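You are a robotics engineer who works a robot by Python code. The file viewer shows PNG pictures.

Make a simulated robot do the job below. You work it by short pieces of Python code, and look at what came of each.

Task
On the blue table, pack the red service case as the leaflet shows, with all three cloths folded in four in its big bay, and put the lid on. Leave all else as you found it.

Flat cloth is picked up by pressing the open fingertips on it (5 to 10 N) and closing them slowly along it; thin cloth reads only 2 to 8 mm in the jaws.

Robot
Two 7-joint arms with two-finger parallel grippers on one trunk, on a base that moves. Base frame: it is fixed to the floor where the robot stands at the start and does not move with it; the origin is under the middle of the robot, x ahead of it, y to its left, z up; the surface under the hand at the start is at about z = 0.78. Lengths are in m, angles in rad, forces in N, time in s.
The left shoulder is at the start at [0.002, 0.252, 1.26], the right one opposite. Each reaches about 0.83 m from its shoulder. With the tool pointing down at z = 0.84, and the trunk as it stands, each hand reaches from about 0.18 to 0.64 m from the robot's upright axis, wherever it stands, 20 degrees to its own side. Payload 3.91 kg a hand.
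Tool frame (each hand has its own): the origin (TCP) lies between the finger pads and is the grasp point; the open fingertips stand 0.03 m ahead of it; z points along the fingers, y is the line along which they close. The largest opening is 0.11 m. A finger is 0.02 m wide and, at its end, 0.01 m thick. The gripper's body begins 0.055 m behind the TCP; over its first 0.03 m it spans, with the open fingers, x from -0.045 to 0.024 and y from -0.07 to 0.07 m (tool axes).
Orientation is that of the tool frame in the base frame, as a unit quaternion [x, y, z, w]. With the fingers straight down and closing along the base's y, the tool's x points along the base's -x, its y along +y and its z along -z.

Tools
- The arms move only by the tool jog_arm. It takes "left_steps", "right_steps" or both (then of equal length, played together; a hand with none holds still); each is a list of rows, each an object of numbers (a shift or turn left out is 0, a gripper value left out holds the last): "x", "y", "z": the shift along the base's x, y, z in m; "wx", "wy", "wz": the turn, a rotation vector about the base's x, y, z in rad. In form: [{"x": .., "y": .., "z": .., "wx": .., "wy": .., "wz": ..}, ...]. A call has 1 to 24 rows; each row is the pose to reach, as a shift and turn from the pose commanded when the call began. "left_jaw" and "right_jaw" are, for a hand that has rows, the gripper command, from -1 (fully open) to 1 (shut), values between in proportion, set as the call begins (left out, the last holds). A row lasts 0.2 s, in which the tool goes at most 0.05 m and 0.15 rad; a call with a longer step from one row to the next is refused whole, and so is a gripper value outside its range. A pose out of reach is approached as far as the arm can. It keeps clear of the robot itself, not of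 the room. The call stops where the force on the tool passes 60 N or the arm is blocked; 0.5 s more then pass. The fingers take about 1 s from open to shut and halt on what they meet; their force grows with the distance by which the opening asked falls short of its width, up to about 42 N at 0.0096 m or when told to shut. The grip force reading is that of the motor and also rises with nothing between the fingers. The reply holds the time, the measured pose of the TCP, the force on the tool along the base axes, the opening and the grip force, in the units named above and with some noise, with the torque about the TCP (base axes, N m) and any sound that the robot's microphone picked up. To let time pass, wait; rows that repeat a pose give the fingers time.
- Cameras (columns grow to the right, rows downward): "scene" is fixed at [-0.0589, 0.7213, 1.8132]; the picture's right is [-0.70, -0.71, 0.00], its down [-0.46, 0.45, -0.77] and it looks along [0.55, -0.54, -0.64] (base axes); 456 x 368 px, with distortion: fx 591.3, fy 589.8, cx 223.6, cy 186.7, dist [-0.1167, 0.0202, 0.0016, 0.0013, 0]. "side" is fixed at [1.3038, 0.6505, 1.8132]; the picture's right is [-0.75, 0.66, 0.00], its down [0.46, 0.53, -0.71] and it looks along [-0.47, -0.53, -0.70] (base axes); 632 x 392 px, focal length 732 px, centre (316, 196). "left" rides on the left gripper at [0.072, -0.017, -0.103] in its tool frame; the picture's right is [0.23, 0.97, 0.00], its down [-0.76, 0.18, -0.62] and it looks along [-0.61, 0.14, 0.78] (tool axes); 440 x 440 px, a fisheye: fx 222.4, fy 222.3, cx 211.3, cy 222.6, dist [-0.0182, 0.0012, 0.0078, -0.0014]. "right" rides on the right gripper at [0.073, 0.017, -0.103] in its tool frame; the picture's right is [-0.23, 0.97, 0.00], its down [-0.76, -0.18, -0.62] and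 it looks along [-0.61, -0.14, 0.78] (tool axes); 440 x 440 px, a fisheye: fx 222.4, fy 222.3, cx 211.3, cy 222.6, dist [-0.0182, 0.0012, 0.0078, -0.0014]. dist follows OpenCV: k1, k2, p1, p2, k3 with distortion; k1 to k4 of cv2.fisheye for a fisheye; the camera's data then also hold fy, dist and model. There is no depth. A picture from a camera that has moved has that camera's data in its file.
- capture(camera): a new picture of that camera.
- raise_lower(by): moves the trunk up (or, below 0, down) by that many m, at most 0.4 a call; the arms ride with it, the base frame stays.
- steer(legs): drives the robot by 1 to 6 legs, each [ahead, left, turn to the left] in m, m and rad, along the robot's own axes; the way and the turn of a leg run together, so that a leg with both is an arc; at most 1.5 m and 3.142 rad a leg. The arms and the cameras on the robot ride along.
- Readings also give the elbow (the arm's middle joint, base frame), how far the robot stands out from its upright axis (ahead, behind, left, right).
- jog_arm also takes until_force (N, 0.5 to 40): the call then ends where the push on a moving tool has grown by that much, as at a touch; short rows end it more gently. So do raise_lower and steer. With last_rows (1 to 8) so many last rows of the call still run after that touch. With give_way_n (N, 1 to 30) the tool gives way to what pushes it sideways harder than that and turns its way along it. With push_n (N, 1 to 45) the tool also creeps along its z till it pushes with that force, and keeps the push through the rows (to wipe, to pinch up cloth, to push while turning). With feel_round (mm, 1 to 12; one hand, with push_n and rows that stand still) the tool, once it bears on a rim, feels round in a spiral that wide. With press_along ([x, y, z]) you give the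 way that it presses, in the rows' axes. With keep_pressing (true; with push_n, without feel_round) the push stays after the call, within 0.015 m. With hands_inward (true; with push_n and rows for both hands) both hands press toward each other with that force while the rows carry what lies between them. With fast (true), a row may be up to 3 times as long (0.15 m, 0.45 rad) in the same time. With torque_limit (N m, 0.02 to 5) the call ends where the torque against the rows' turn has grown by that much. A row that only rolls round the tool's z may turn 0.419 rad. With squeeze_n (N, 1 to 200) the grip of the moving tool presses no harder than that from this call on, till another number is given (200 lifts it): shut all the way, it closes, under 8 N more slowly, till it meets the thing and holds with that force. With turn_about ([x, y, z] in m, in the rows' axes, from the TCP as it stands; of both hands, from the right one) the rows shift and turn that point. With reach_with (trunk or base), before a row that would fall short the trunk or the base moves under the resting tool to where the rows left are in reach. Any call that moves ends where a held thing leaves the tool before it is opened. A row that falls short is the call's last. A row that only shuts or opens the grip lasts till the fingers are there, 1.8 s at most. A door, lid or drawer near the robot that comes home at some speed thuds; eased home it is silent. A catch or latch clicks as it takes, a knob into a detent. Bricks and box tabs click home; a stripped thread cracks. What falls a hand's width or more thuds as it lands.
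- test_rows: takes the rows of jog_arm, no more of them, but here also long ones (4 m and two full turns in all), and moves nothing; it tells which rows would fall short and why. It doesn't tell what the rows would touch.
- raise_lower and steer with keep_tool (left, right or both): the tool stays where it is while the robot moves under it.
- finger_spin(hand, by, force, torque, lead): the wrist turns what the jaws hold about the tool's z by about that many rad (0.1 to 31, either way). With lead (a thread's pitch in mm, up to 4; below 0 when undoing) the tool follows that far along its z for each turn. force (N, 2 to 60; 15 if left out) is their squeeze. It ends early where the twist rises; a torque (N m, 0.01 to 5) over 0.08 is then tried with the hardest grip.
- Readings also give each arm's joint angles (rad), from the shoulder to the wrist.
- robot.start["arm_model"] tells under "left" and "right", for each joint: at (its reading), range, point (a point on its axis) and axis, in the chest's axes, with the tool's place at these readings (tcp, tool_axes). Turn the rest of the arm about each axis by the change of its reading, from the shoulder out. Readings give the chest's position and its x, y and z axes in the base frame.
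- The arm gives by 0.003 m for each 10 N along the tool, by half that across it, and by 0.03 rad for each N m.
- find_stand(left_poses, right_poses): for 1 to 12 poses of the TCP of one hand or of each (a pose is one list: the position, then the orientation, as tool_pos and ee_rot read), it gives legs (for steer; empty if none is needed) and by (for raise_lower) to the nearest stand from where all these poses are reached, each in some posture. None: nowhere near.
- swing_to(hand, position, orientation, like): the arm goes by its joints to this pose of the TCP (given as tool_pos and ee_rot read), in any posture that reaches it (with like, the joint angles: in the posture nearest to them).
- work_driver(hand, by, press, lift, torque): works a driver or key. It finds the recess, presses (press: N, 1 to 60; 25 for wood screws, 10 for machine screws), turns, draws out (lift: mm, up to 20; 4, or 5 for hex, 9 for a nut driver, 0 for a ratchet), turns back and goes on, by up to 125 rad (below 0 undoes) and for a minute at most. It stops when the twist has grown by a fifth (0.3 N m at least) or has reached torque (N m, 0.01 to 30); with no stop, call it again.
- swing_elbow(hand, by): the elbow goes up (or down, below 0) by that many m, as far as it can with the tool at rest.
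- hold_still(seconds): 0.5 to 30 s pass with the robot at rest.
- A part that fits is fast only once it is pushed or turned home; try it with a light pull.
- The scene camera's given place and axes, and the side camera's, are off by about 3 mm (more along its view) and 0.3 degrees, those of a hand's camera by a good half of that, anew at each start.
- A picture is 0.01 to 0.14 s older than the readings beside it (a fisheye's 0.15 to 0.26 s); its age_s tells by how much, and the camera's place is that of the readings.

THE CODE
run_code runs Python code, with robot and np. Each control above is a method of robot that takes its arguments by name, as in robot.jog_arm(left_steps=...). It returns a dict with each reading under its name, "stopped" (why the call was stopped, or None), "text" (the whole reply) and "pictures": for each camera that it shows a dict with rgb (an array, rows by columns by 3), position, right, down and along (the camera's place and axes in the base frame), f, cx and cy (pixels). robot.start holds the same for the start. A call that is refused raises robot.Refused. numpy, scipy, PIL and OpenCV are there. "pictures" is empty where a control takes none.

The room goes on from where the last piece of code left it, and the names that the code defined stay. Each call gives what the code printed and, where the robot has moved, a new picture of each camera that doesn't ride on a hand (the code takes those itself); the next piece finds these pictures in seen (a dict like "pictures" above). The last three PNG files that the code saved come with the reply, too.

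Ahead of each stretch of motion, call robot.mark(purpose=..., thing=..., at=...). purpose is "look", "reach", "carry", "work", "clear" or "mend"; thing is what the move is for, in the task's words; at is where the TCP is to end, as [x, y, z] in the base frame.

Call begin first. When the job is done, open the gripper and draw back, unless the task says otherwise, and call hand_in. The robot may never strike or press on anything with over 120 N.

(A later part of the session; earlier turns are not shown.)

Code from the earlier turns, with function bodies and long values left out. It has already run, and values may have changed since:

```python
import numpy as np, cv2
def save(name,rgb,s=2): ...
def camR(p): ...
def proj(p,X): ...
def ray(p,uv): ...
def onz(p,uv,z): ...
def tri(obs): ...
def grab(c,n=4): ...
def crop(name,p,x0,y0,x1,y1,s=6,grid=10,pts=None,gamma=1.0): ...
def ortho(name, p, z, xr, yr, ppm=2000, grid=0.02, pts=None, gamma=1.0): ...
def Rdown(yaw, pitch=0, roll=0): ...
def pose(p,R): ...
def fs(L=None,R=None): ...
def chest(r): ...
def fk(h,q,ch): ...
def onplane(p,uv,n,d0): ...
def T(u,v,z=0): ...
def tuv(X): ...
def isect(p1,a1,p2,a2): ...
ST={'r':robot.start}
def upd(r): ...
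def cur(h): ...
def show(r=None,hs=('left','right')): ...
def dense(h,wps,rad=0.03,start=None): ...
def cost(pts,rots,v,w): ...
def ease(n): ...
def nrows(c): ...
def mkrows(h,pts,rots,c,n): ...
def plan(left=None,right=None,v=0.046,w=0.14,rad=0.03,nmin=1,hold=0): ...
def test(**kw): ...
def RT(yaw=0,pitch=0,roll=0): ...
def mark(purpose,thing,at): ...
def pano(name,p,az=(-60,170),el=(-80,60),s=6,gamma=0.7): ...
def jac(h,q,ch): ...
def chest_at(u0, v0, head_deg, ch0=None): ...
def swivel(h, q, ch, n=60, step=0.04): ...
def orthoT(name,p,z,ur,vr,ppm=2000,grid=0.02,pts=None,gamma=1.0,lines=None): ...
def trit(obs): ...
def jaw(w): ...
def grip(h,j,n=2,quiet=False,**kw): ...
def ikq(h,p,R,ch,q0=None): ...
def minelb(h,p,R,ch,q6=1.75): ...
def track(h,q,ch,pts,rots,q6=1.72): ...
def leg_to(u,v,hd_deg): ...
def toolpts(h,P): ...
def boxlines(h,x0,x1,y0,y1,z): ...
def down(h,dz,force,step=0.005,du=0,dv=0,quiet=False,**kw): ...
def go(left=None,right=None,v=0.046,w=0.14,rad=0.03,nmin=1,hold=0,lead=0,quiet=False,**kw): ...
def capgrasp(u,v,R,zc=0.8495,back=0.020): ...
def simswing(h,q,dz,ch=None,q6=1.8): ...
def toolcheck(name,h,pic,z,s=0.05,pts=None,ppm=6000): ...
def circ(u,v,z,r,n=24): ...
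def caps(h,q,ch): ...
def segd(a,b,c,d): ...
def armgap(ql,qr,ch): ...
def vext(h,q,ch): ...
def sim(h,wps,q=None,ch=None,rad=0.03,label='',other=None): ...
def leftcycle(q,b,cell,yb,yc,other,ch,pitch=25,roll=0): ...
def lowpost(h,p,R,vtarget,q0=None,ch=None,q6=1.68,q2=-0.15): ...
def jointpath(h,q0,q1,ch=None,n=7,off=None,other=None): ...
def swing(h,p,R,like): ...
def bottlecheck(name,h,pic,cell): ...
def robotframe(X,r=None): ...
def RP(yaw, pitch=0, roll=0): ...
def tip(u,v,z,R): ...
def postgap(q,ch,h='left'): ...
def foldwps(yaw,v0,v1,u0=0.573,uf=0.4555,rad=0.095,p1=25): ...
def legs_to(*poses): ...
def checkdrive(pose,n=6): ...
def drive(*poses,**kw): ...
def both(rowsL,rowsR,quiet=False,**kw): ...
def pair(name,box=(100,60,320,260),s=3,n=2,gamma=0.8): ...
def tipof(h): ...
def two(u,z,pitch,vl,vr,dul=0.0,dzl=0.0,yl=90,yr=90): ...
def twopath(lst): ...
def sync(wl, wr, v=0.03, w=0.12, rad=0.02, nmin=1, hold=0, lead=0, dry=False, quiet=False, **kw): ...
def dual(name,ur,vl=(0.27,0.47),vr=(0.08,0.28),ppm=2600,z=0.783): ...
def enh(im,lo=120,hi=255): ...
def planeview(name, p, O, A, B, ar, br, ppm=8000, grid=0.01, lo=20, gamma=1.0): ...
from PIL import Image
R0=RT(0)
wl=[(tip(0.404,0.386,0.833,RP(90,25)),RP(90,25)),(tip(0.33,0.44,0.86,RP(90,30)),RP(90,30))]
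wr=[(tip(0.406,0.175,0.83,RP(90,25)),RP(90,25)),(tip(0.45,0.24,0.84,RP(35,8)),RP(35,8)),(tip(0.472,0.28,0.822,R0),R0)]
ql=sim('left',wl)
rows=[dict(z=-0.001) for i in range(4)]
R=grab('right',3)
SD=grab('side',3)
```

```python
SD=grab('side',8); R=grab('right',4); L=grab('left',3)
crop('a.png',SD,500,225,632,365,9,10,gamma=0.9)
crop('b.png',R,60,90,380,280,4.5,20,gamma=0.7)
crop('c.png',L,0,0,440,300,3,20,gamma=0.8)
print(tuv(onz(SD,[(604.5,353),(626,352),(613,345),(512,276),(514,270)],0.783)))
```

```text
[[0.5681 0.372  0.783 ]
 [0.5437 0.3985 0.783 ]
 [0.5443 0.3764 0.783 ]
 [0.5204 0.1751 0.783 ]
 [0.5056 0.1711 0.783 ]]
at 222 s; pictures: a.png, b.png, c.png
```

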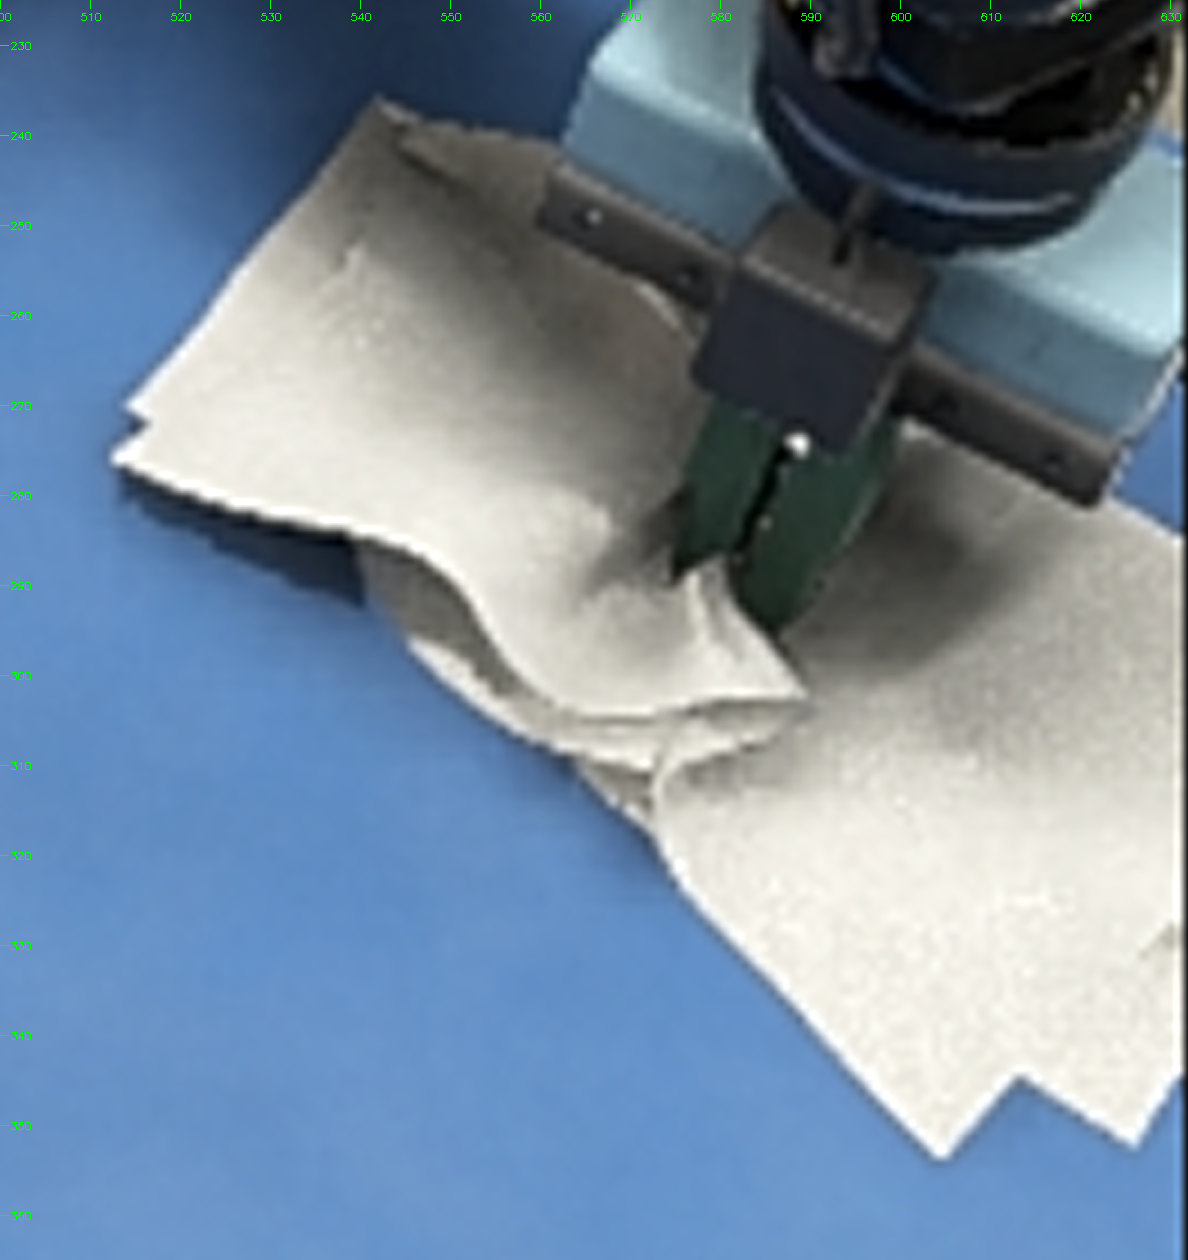

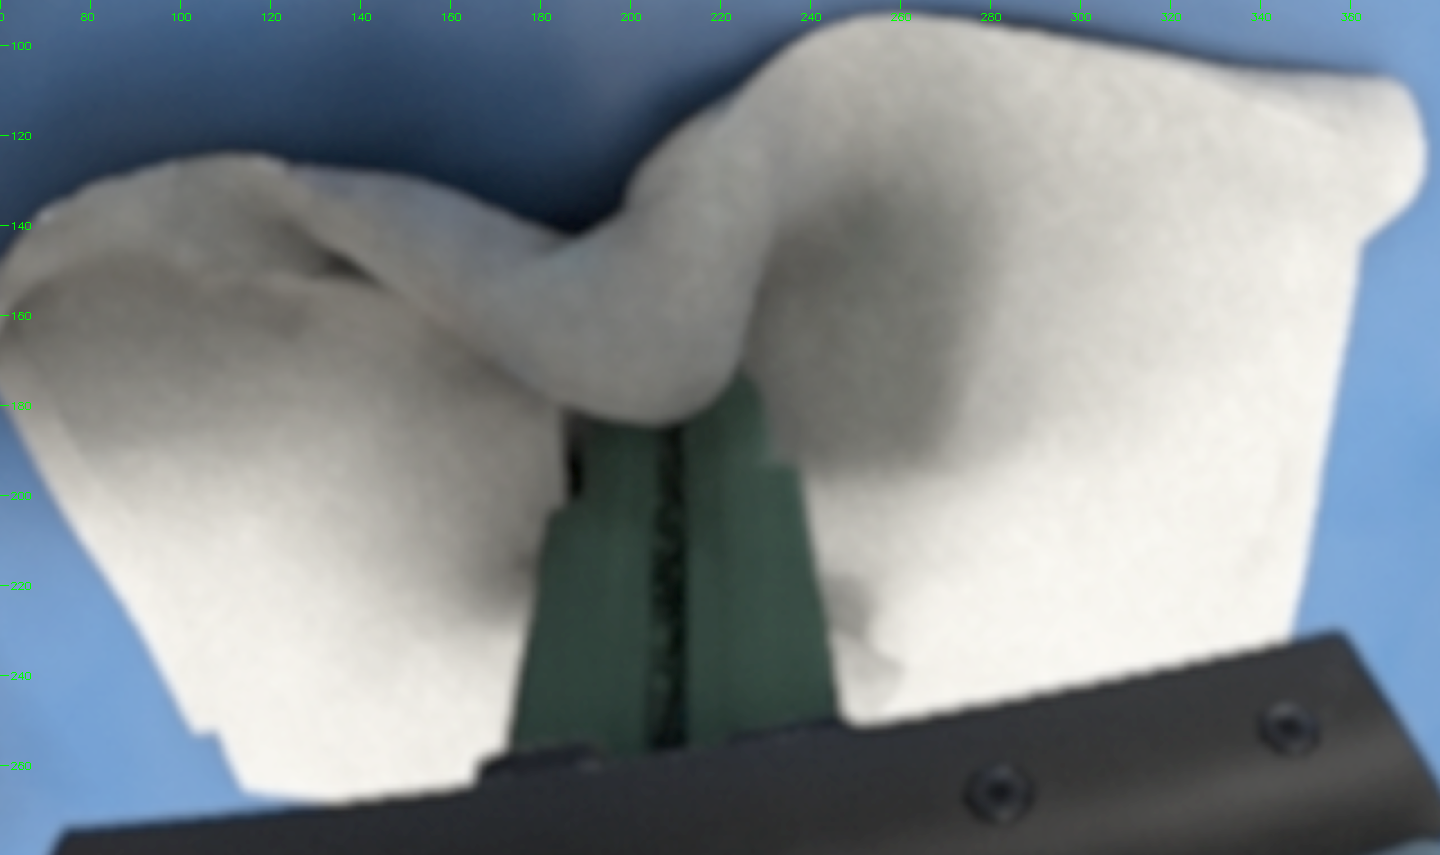

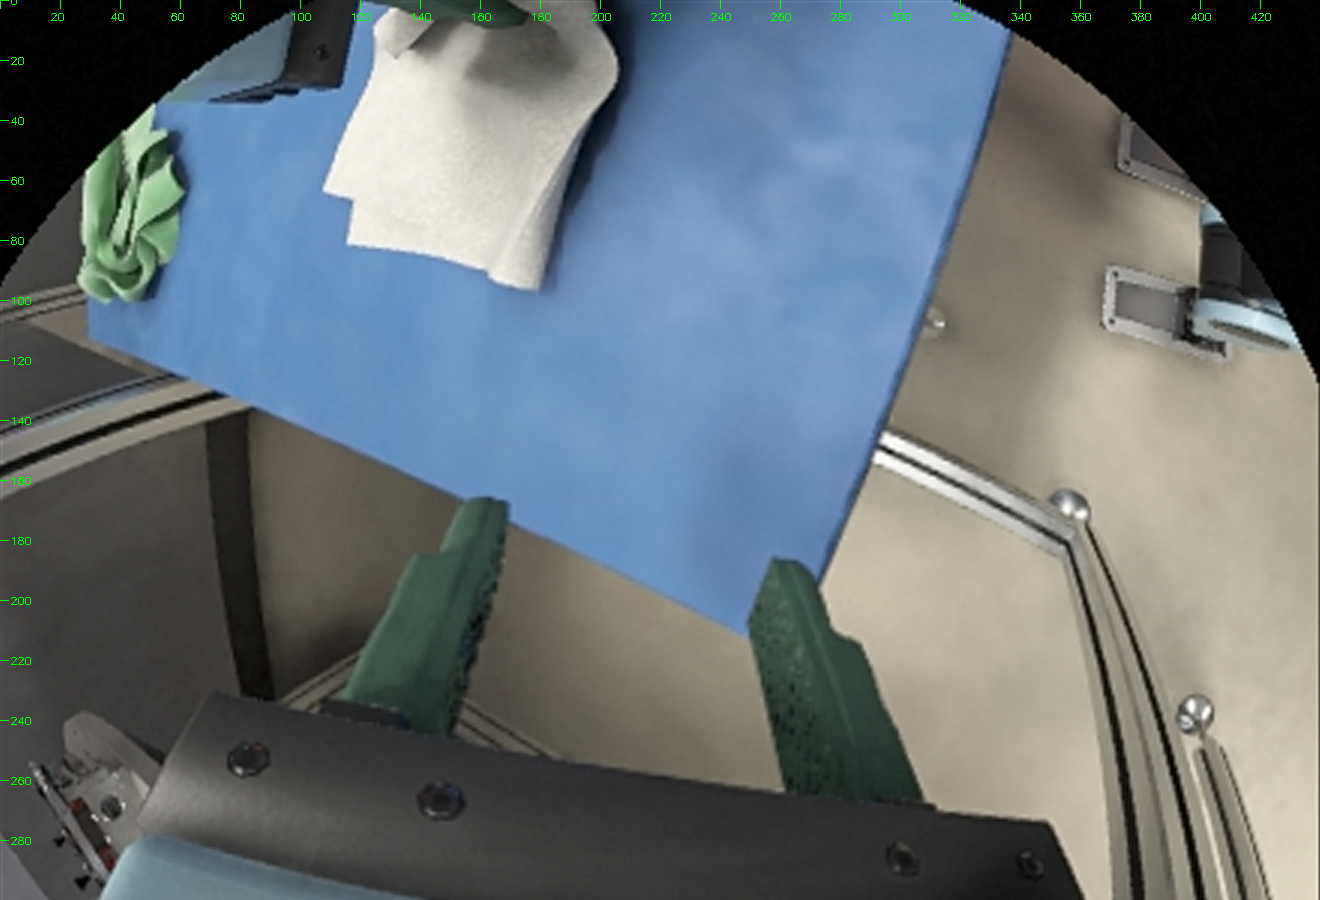

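```python
mark('carry','white cloth',tip(0.37,-0.022,0.81,RP(90,10)))
r=go(right=[(tip(0.470,0.2815,0.835,R0),R0)],v=0.02,right_jaw=1.0,squeeze_n=20)
SD=grab('side',4); R=grab('right',2); L=grab('left',2)
crop('a.png',SD,500,200,632,365,7,10,gamma=0.8)
a=crop(None,R,60,60,380,280,3,20,gamma=0.7); b=crop(None,L,60,0,280,150,4.4,20,gamma=0.8)
Image.fromarray(np.hstack([a,b[:a.shape[0]]])).save('b.png')
```

```text
t 223.5 stopped: None | base [0.0579, 0.1132, 0.367] chest [0.0408, 0.1052, 1.2628] trunk [-0.515, 0.0]
  right uvz [0.4699 0.28   0.8615] zdir [-0.004 -0.004 -1.   ] yaw -0.4 F [-0.3 -0.2 -0.4] w 0.0022 gf 22.3 elb [ 0.352 -0.005  1.056] q [ 0.96 -0.2  -1.1   1.04  0.66 -1.64  1.24]
  >> right joints allow a turn about the tool's z of: [0.698, -4.363]
  >> stops so far: 2
at 224 s; pictures: scene, side, a.png, b.png
```

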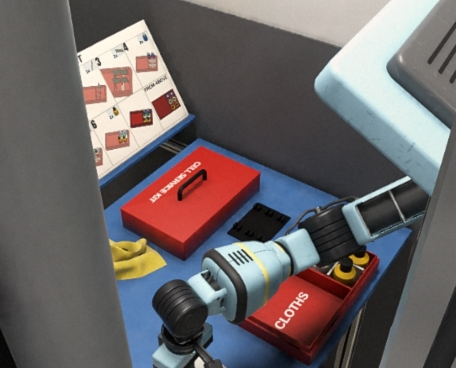

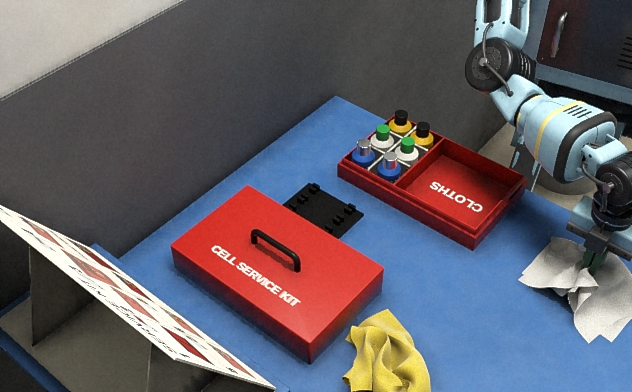

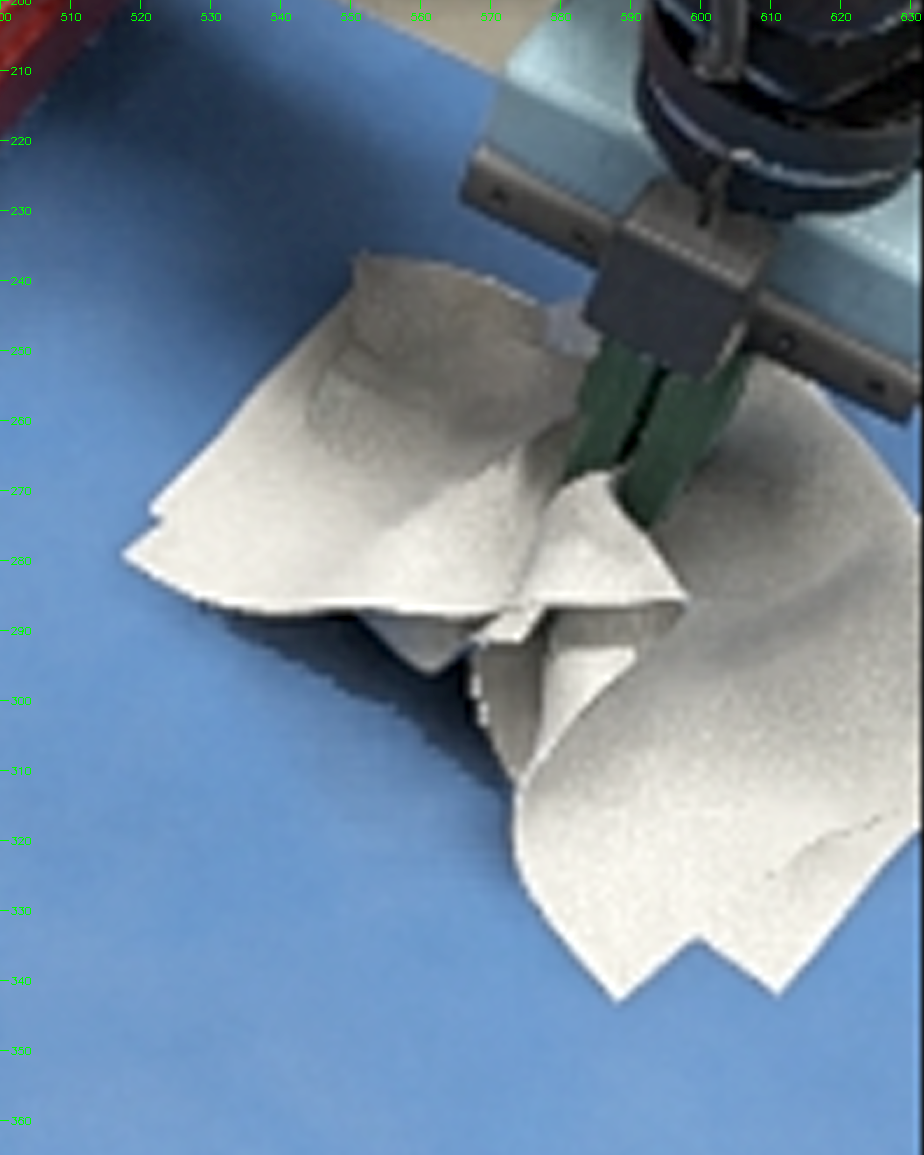

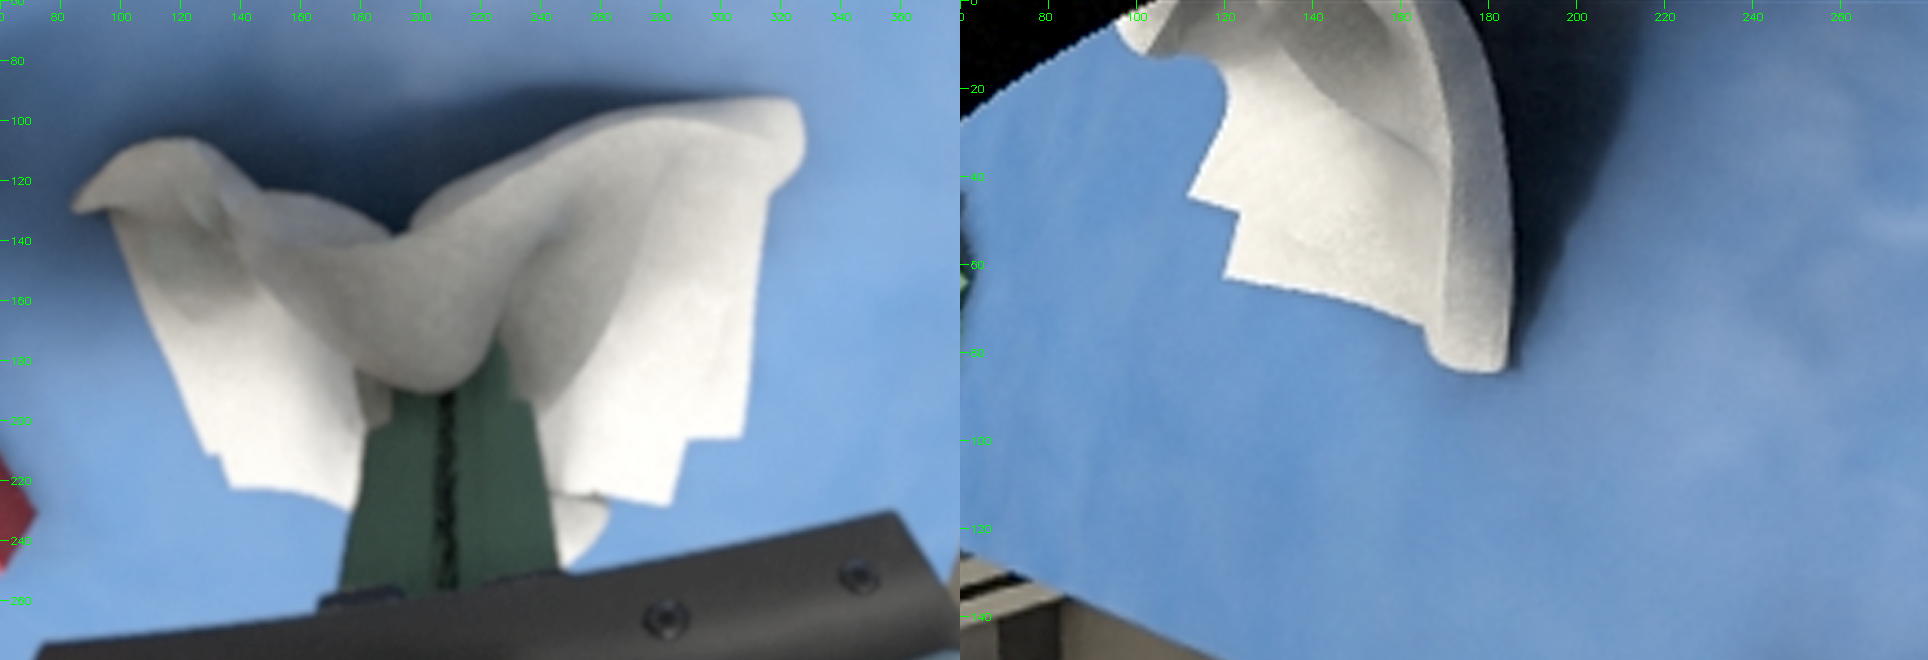

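```python
Ra=RP(8,8)
w=[(tip(0.470,0.2815,0.90,RP(0,3)),RP(0,3)),(tip(0.472,0.265,0.945,Ra),Ra)]
sim('right',w)
r=go(right=w,v=0.025)
SD=grab('side',4); R=grab('right',2); L=grab('left',2)
crop('a.png',SD,500,160,632,335,7,10,gamma=0.8)
a=crop(None,R,60,60,380,280,3,20,gamma=0.7); b=crop(None,L,20,0,240,150,4.4,20,gamma=0.8)
Image.fromarray(np.hstack([a,b[:a.shape[0]]])).save('b.png')
```

```text
right elb v[-0.038,-0.005] u[0.35,0.41] zmin 1.06 end [ 0.41  -0.038  1.116] err 0.0000 mg j2 0.21 gap 0.103 vext[-0.210,0.364] q [ 1.21 -0.05 -1.28  1.42  0.9  -1.77  1.38]
t 225.4 stopped: None | base [0.0579, 0.1132, 0.367] chest [0.0406, 0.1054, 1.2628] trunk [-0.515, 0.0]
  right uvz [0.4679 0.2654 0.9748] zdir [ 0.142 -0.003 -0.99 ] yaw 7.9 F [-0.2 -0.1 -0.5] w 0.0022 gf 21.9 elb [ 0.39  -0.029  1.089] q [ 1.1  -0.09 -1.15  1.42  0.74 -1.86  1.3 ]
  >> right joints allow a turn about the tool's z of: [1.571, -4.538]
  >> stops so far: 2
at 226 s; pictures: scene, side, a.png, b.png
```

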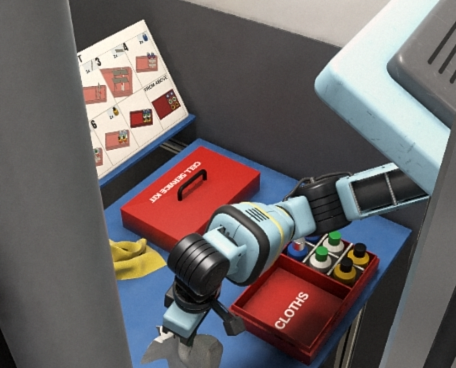

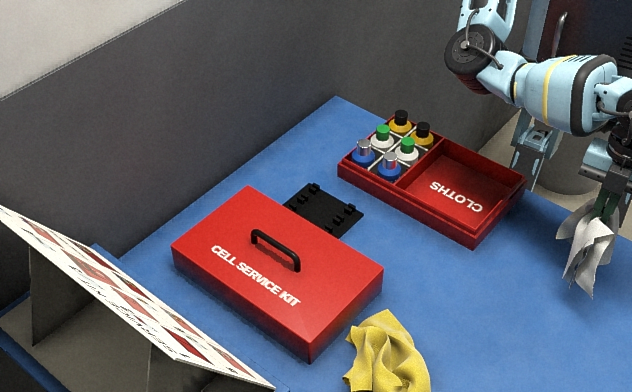

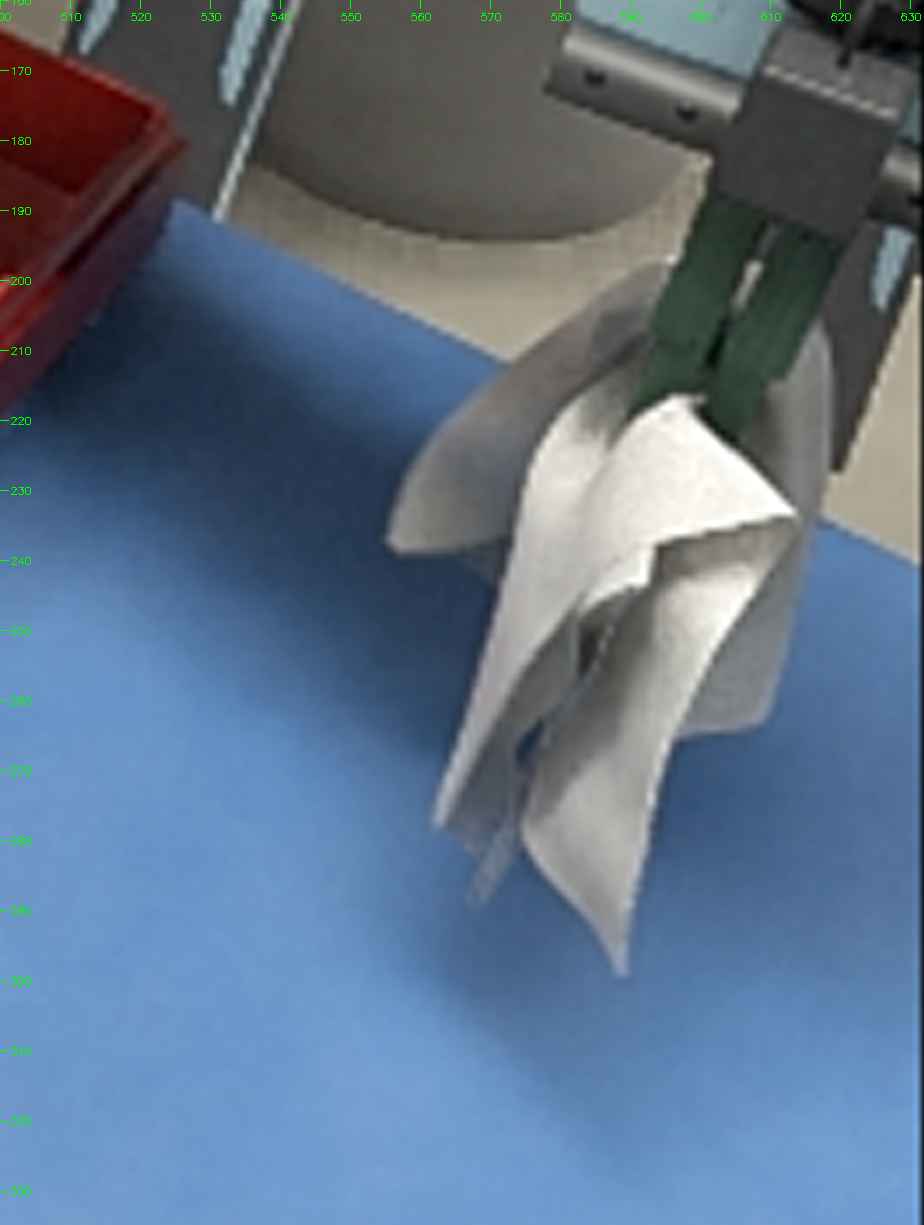

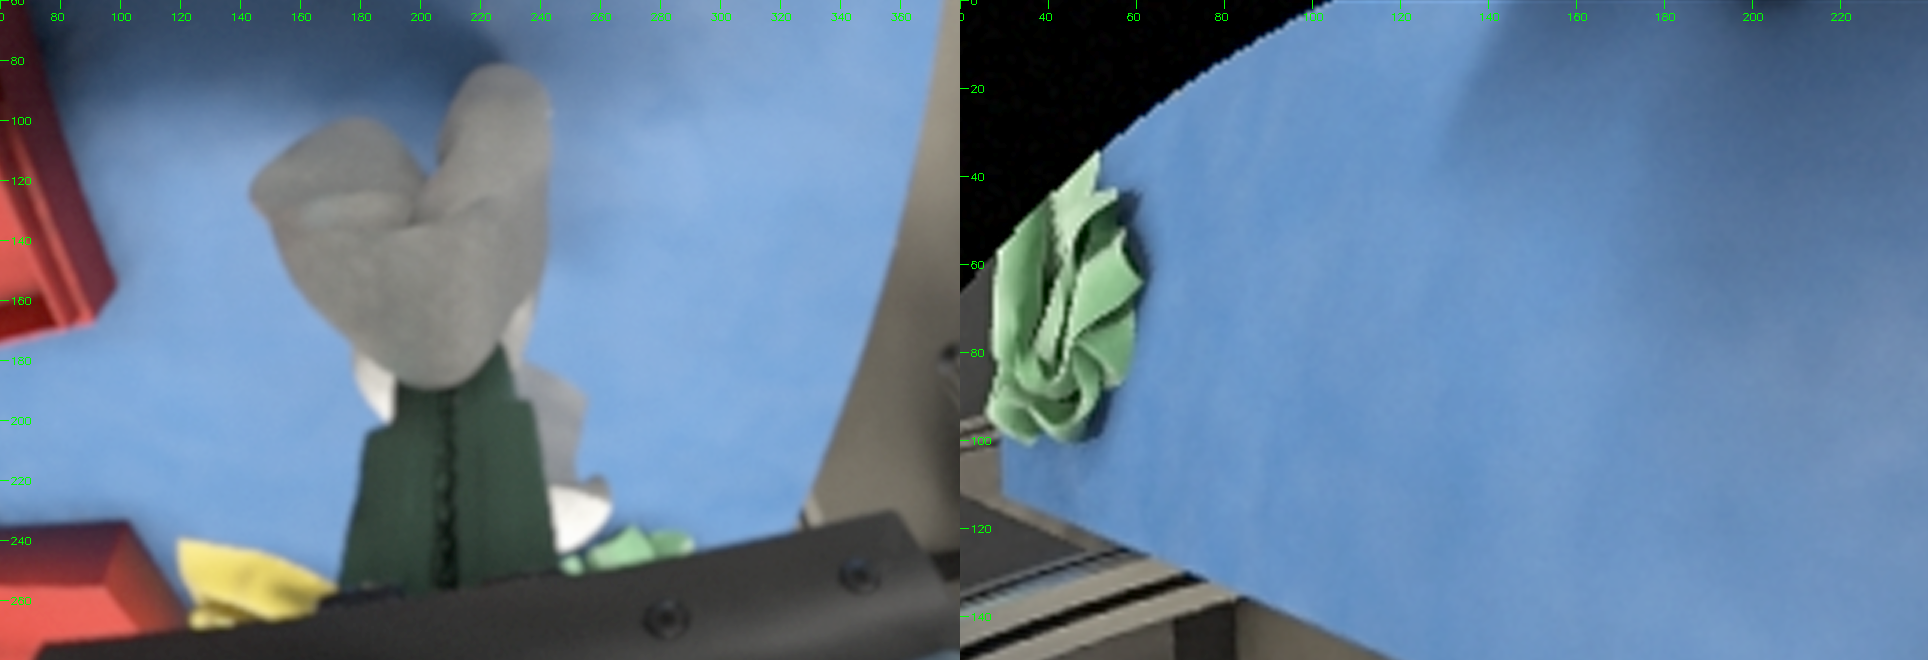

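```python
w=[(tip(0.49,0.20,0.975,RP(28,12)),RP(28,12)),(tip(0.545,0.04,0.98,RP(78,15)),RP(78,15)),(tip(0.555,-0.024,0.965,RP(90,15)),RP(90,15))]
q=sim('right',w)
w3=[(tip(0.555,-0.024,0.928,RP(90,15)),RP(90,15)),(tip(0.47,-0.024,0.905,RP(90,18)),RP(90,18)),(tip(0.39,-0.024,0.835,RP(90,18)),RP(90,18)),(tip(0.372,-0.024,0.805,RP(90,18)),RP(90,18))]
q=sim('right',w3,q=q)
if test(right=w):
    r=go(right=w,v=0.035)
SD=grab('side',4); R=grab('right',2); S=grab('scene',3)
crop('a.png',SD,380,100,560,290,6,10,gamma=0.8)
a=crop(None,R,60,40,380,280,3,20,gamma=0.7); b=crop(None,S,190,220,350,340,6,20,gamma=0.8)
Image.fromarray(np.hstack([a,b[:a.shape[0]]])).save('b.png')
```

```text
right elb v[-0.318,-0.034] u[0.40,0.45] zmin 1.10 end [ 0.405 -0.318  1.191] err 0.0001 mg j6 0.18 gap 0.132 vext[-0.383,0.349] q [ 1.39  0.84 -1.46  2.    1.08 -1.49 -0.2 ]
 right elb v[-0.329,-0.317] u[0.36,0.41] zmin 1.09 end [ 0.356 -0.319  1.089] err 0.0000 mg j4 0.21 gap 0.306 vext[-0.394,0.036] q [ 0.97  0.8  -1.77  2.27  0.41 -1.48  0.28]
12 rows: every row is in reach
t 231.8 stopped: None | base [0.0579, 0.1132, 0.367] chest [0.0406, 0.1052, 1.2629] trunk [-0.515, 0.0]
  right uvz [ 0.5473 -0.0243  0.9936] zdir [ 0.257 -0.002 -0.966] yaw 90.1 F [-0.2 -0.2 -0.2] w 0.0022 gf 22.1 elb [ 0.404 -0.318  1.184] q [ 1.36  0.83 -1.42  1.99  1.07 -1.52 -0.21]
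  >> right joints allow a turn about the tool's z of: [3.665, -2.967]
  >> stops so far: 2
at 232 s; pictures: scene, side, a.png, b.png
```

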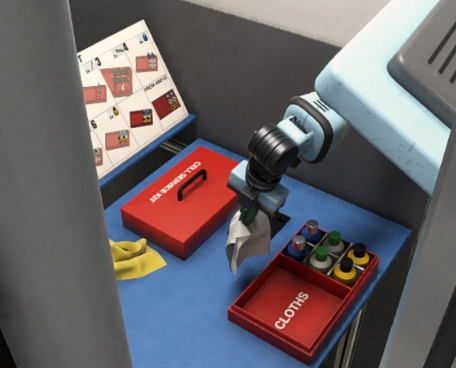

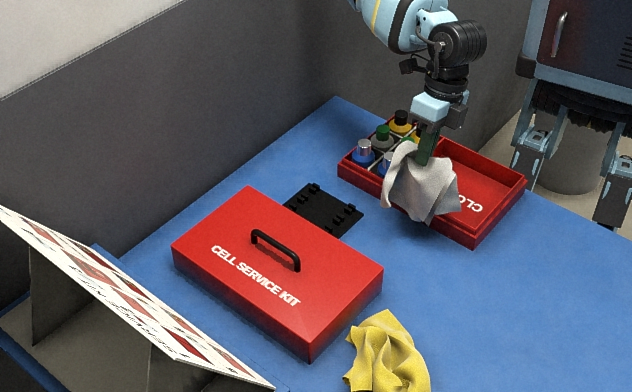

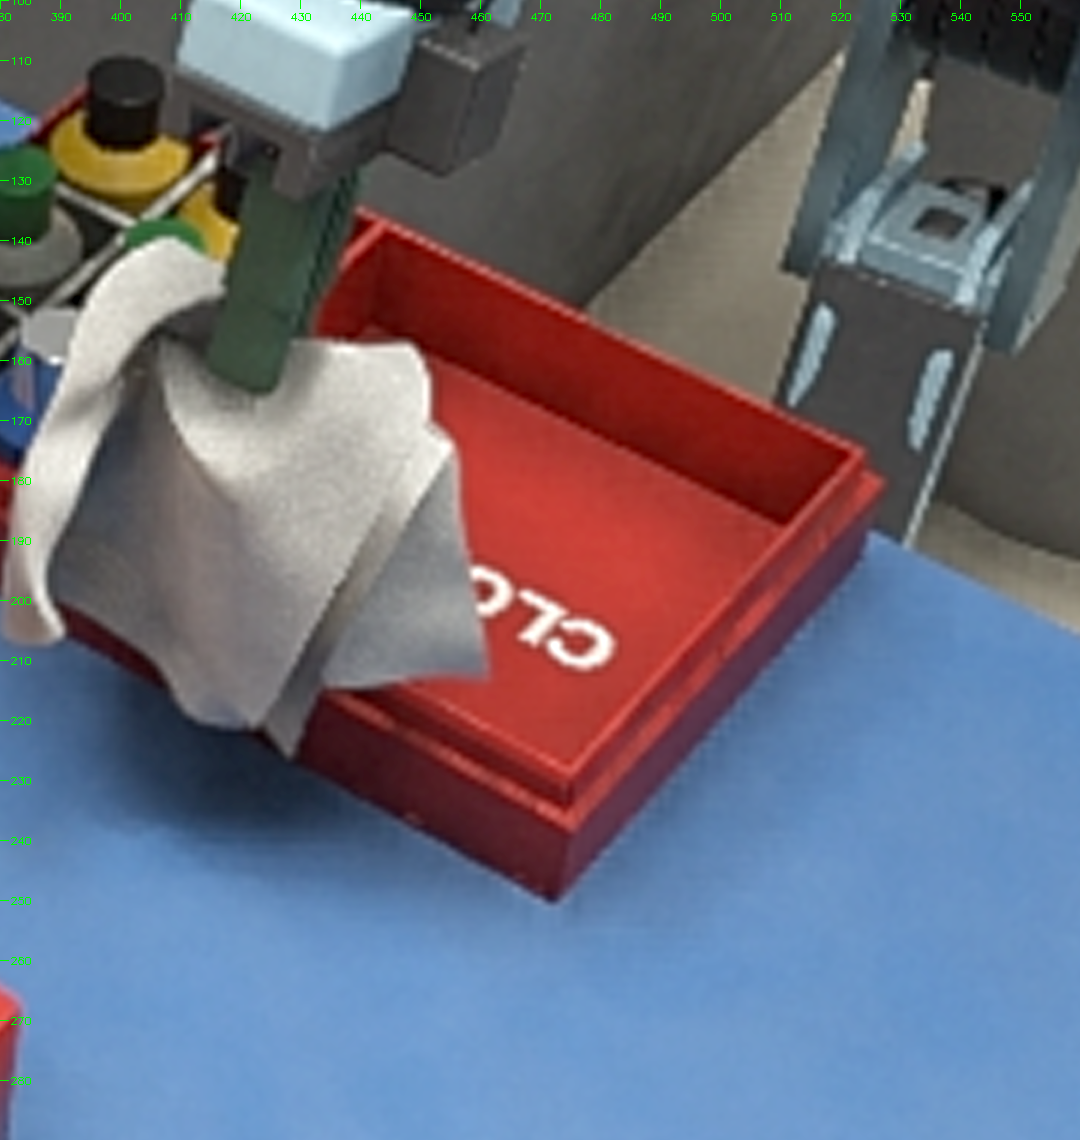

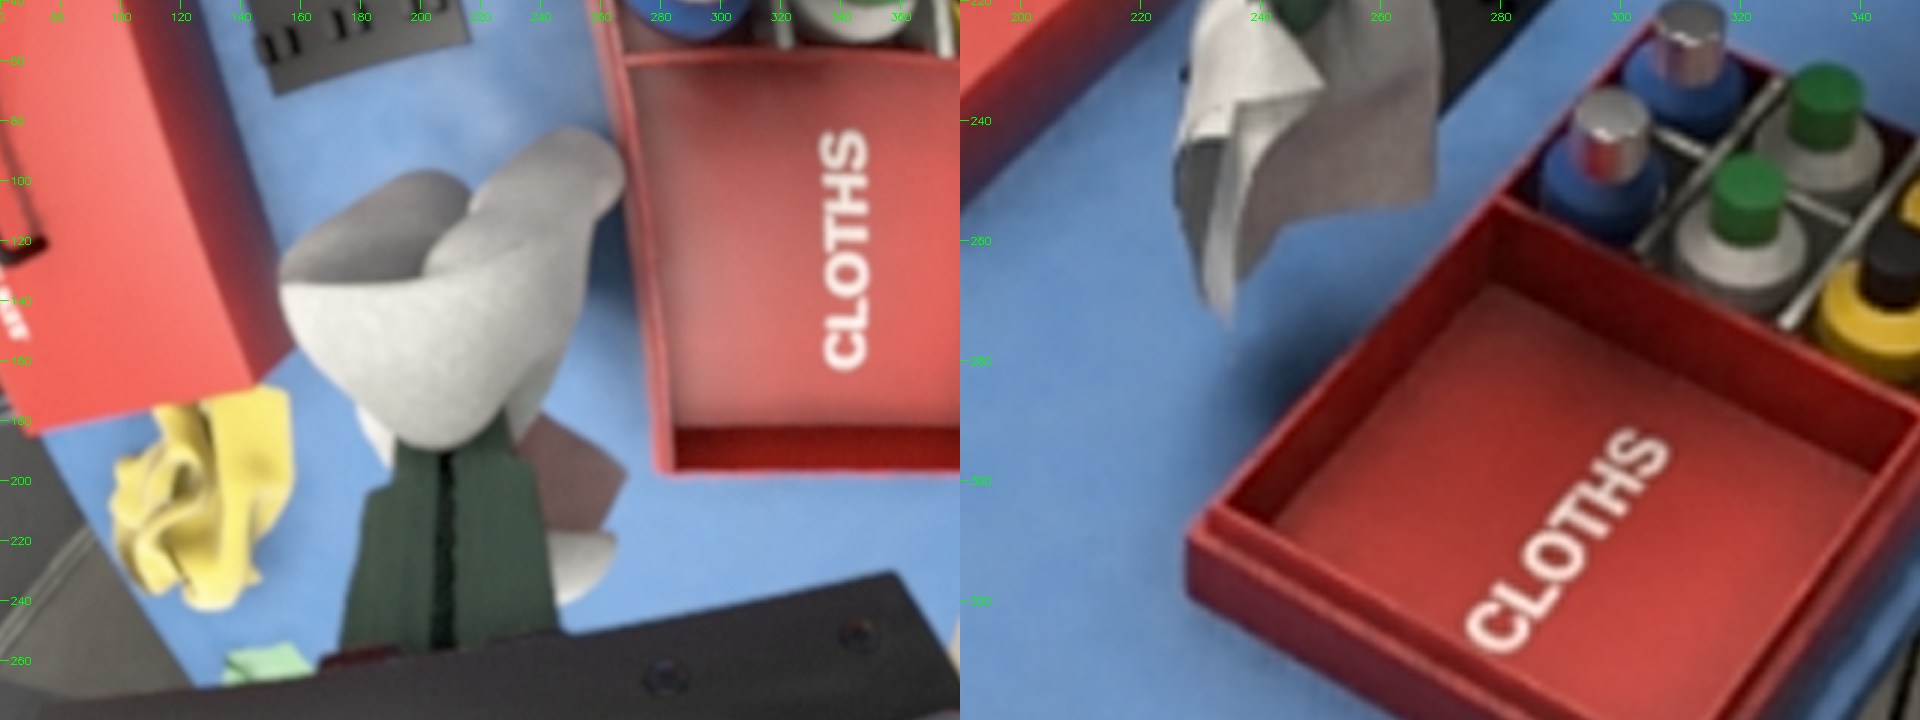

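```python
print('free corner',trit([(SD,(461,213)),(R,(268,197))]), proj(S,tri([(SD,(461,213)),(R,(268,197))])[0]))
print('low',trit([(SD,(428.5,226)),(S,(235,257))]))
print('near wing',trit([(S,(269,247)),(R,(262,98))]))
print('far wing',trit([(SD,(386,206)),(R,(200,98))]))
print('ridge end',trit([(S,(250.5,237)),(R,(264,218))]), trit([(S,(250.5,237)),(SD,(450,158))]))
```

```text
free corner (array([0.525 , 0.0538, 0.8688]), [array([-1.6,  0.5]), array([1.8, 1.8])]) [[232.5677 285.6756]]
low (array([0.5695, 0.0053, 0.8648]), [array([-5.8, -9.6]), array([-6.,  7.])])
near wing (array([ 0.5165, -0.068 ,  0.8896]), [array([-0.6, -0.1]), array([ 1.2, -0.7])])
far wing (array([ 0.5831, -0.0697,  0.8546]), [array([-2.1, -0.4]), array([2.4, 2.5])])
ridge end (array([ 0.5204, -0.    ,  0.9714]), [array([-0.,  0.]), array([ 0.1, -0. ])]) (array([0.5169, 0.0101, 0.9765]), [array([-1.4,  1.7]), array([-1.3, -2.2])])
at 232 s; pictures: none, as the robot has not moved
```

```python
v0=-0.024
w3=[(tip(0.572,v0,0.915,RP(90,35)),RP(90,35)),(tip(0.53,v0,0.895,RP(90,40)),RP(90,40)),(tip(0.46,v0,0.868,RP(90,38)),RP(90,38)),(tip(0.415,v0,0.845,RP(90,34)),RP(90,34))]
q=sim('right',w3)
if test(right=w3):
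    r=go(right=w3,v=0.022,rad=0.02)
SD=grab('side',4); R=grab('right',2); S=grab('scene',3)
crop('a.png',SD,380,100,560,290,6,10,gamma=0.8)
a=crop(None,R,40,40,360,280,3,20,gamma=0.7); b=crop(None,S,200,245,360,365,6,20,gamma=0.8)
Image.fromarray(np.hstack([a,b[:a.shape[0]]])).save('b.png')
```

```text
right elb v[-0.326,-0.318] u[0.35,0.40] zmin 1.09 end [ 0.352 -0.321  1.086] err 0.0000 mg j4 0.19 gap 0.306 vext[-0.391,0.036] q [ 0.95  0.8  -1.74  2.33  0.13 -1.62  0.28]
8 rows: every row is in reach
t 235.5 stopped: None | base [0.0579, 0.1132, 0.367] chest [0.0403, 0.105, 1.2631] trunk [-0.515, 0.0]
  right uvz [ 0.3985 -0.0239  0.8693] zdir [ 0.555  0.002 -0.832] yaw 90.3 F [-0.2 -0.2 -0.2] w 0.0022 gf 21.2 elb [ 0.35  -0.322  1.084] q [ 0.93  0.8  -1.72  2.32  0.14 -1.61  0.26]
  >> right joints allow a turn about the tool's z of: [3.84, -4.014]
  >> stops so far: 2
at 235 s; pictures: scene, side, a.png, b.png
```

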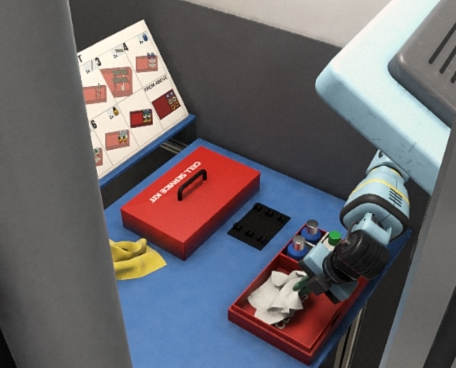

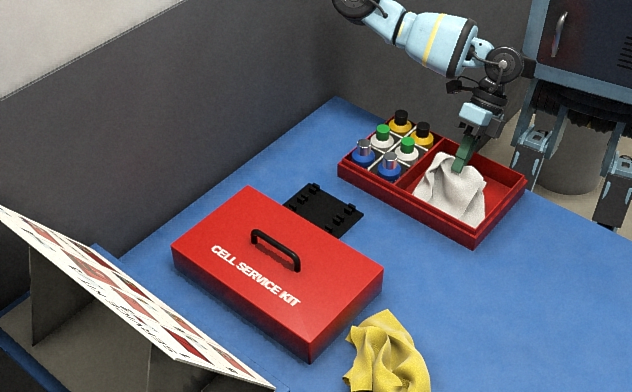

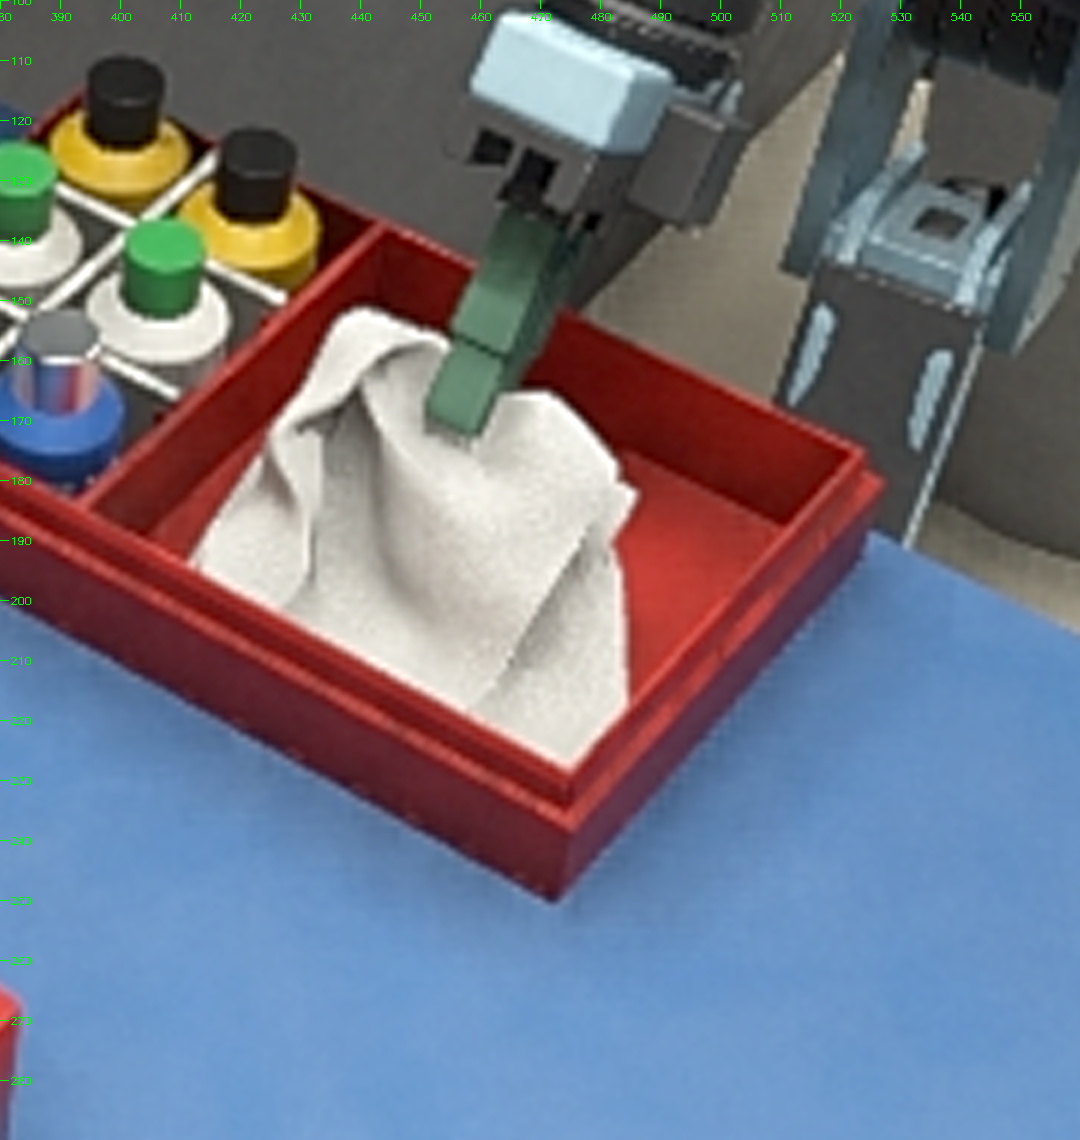

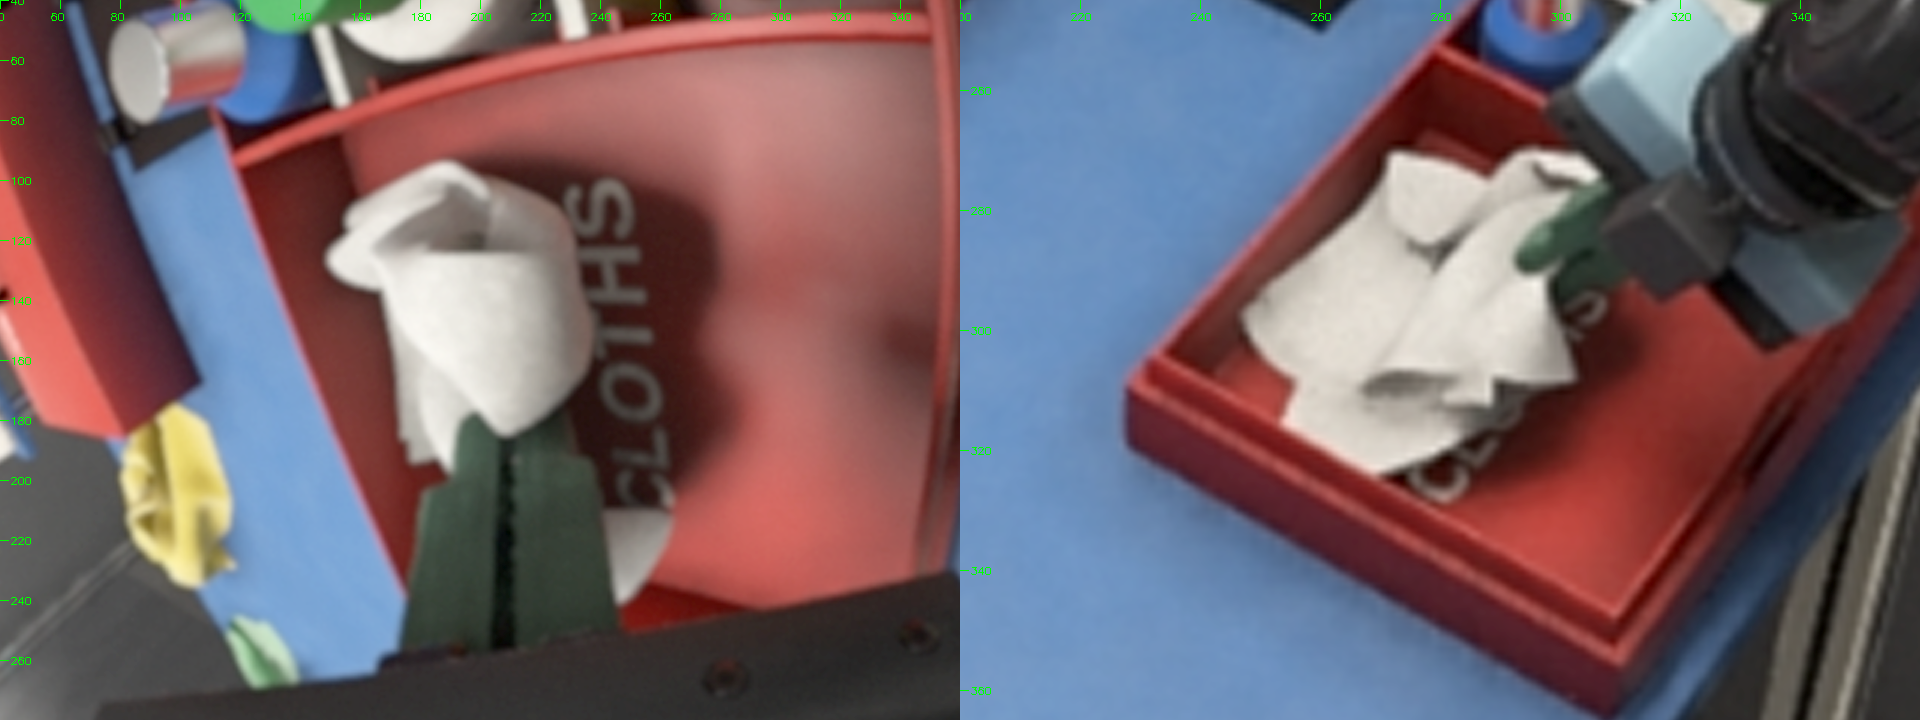

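```python
w=[(tip(0.38,v0,0.815,RP(90,25)),RP(90,25)),(tip(0.369,v0,0.801,RP(90,20)),RP(90,20))]
q=sim('right',w)
r=go(right=w,v=0.018,rad=0.02,until_force=8)
SD=grab('side',4); R=grab('right',2); S=grab('scene',3)
crop('a.png',SD,380,100,560,290,6,10,gamma=0.8)
a=crop(None,R,40,40,360,280,3,20,gamma=0.7); b=crop(None,S,200,245,360,365,6,20,gamma=0.8)
Image.fromarray(np.hstack([a,b[:a.shape[0]]])).save('b.png')
```

```text
right elb v[-0.323,-0.322] u[0.34,0.35] zmin 1.07 end [ 0.341 -0.322  1.074] err 0.0000 mg j4 0.19 gap 0.304 vext[-0.388,0.036] q [ 0.88  0.79 -1.71  2.27  0.33 -1.51  0.25]
t 238.2 stopped: None | base [0.0579, 0.1132, 0.367] chest [0.0403, 0.1052, 1.2631] trunk [-0.515, 0.0]
  right uvz [ 0.3587 -0.0235  0.8296] zdir [ 0.343 -0.003 -0.939] yaw 89.7 F [ 0.  -0.5  0.2] w 0.0022 gf 21.7 elb [ 0.339 -0.322  1.072] q [ 0.87  0.79 -1.7   2.27  0.32 -1.52  0.25]
  >> right joints allow a turn about the tool's z of: [3.84, -3.84]
  >> stops so far: 2
at 238 s; pictures: scene, side, a.png, b.png
```

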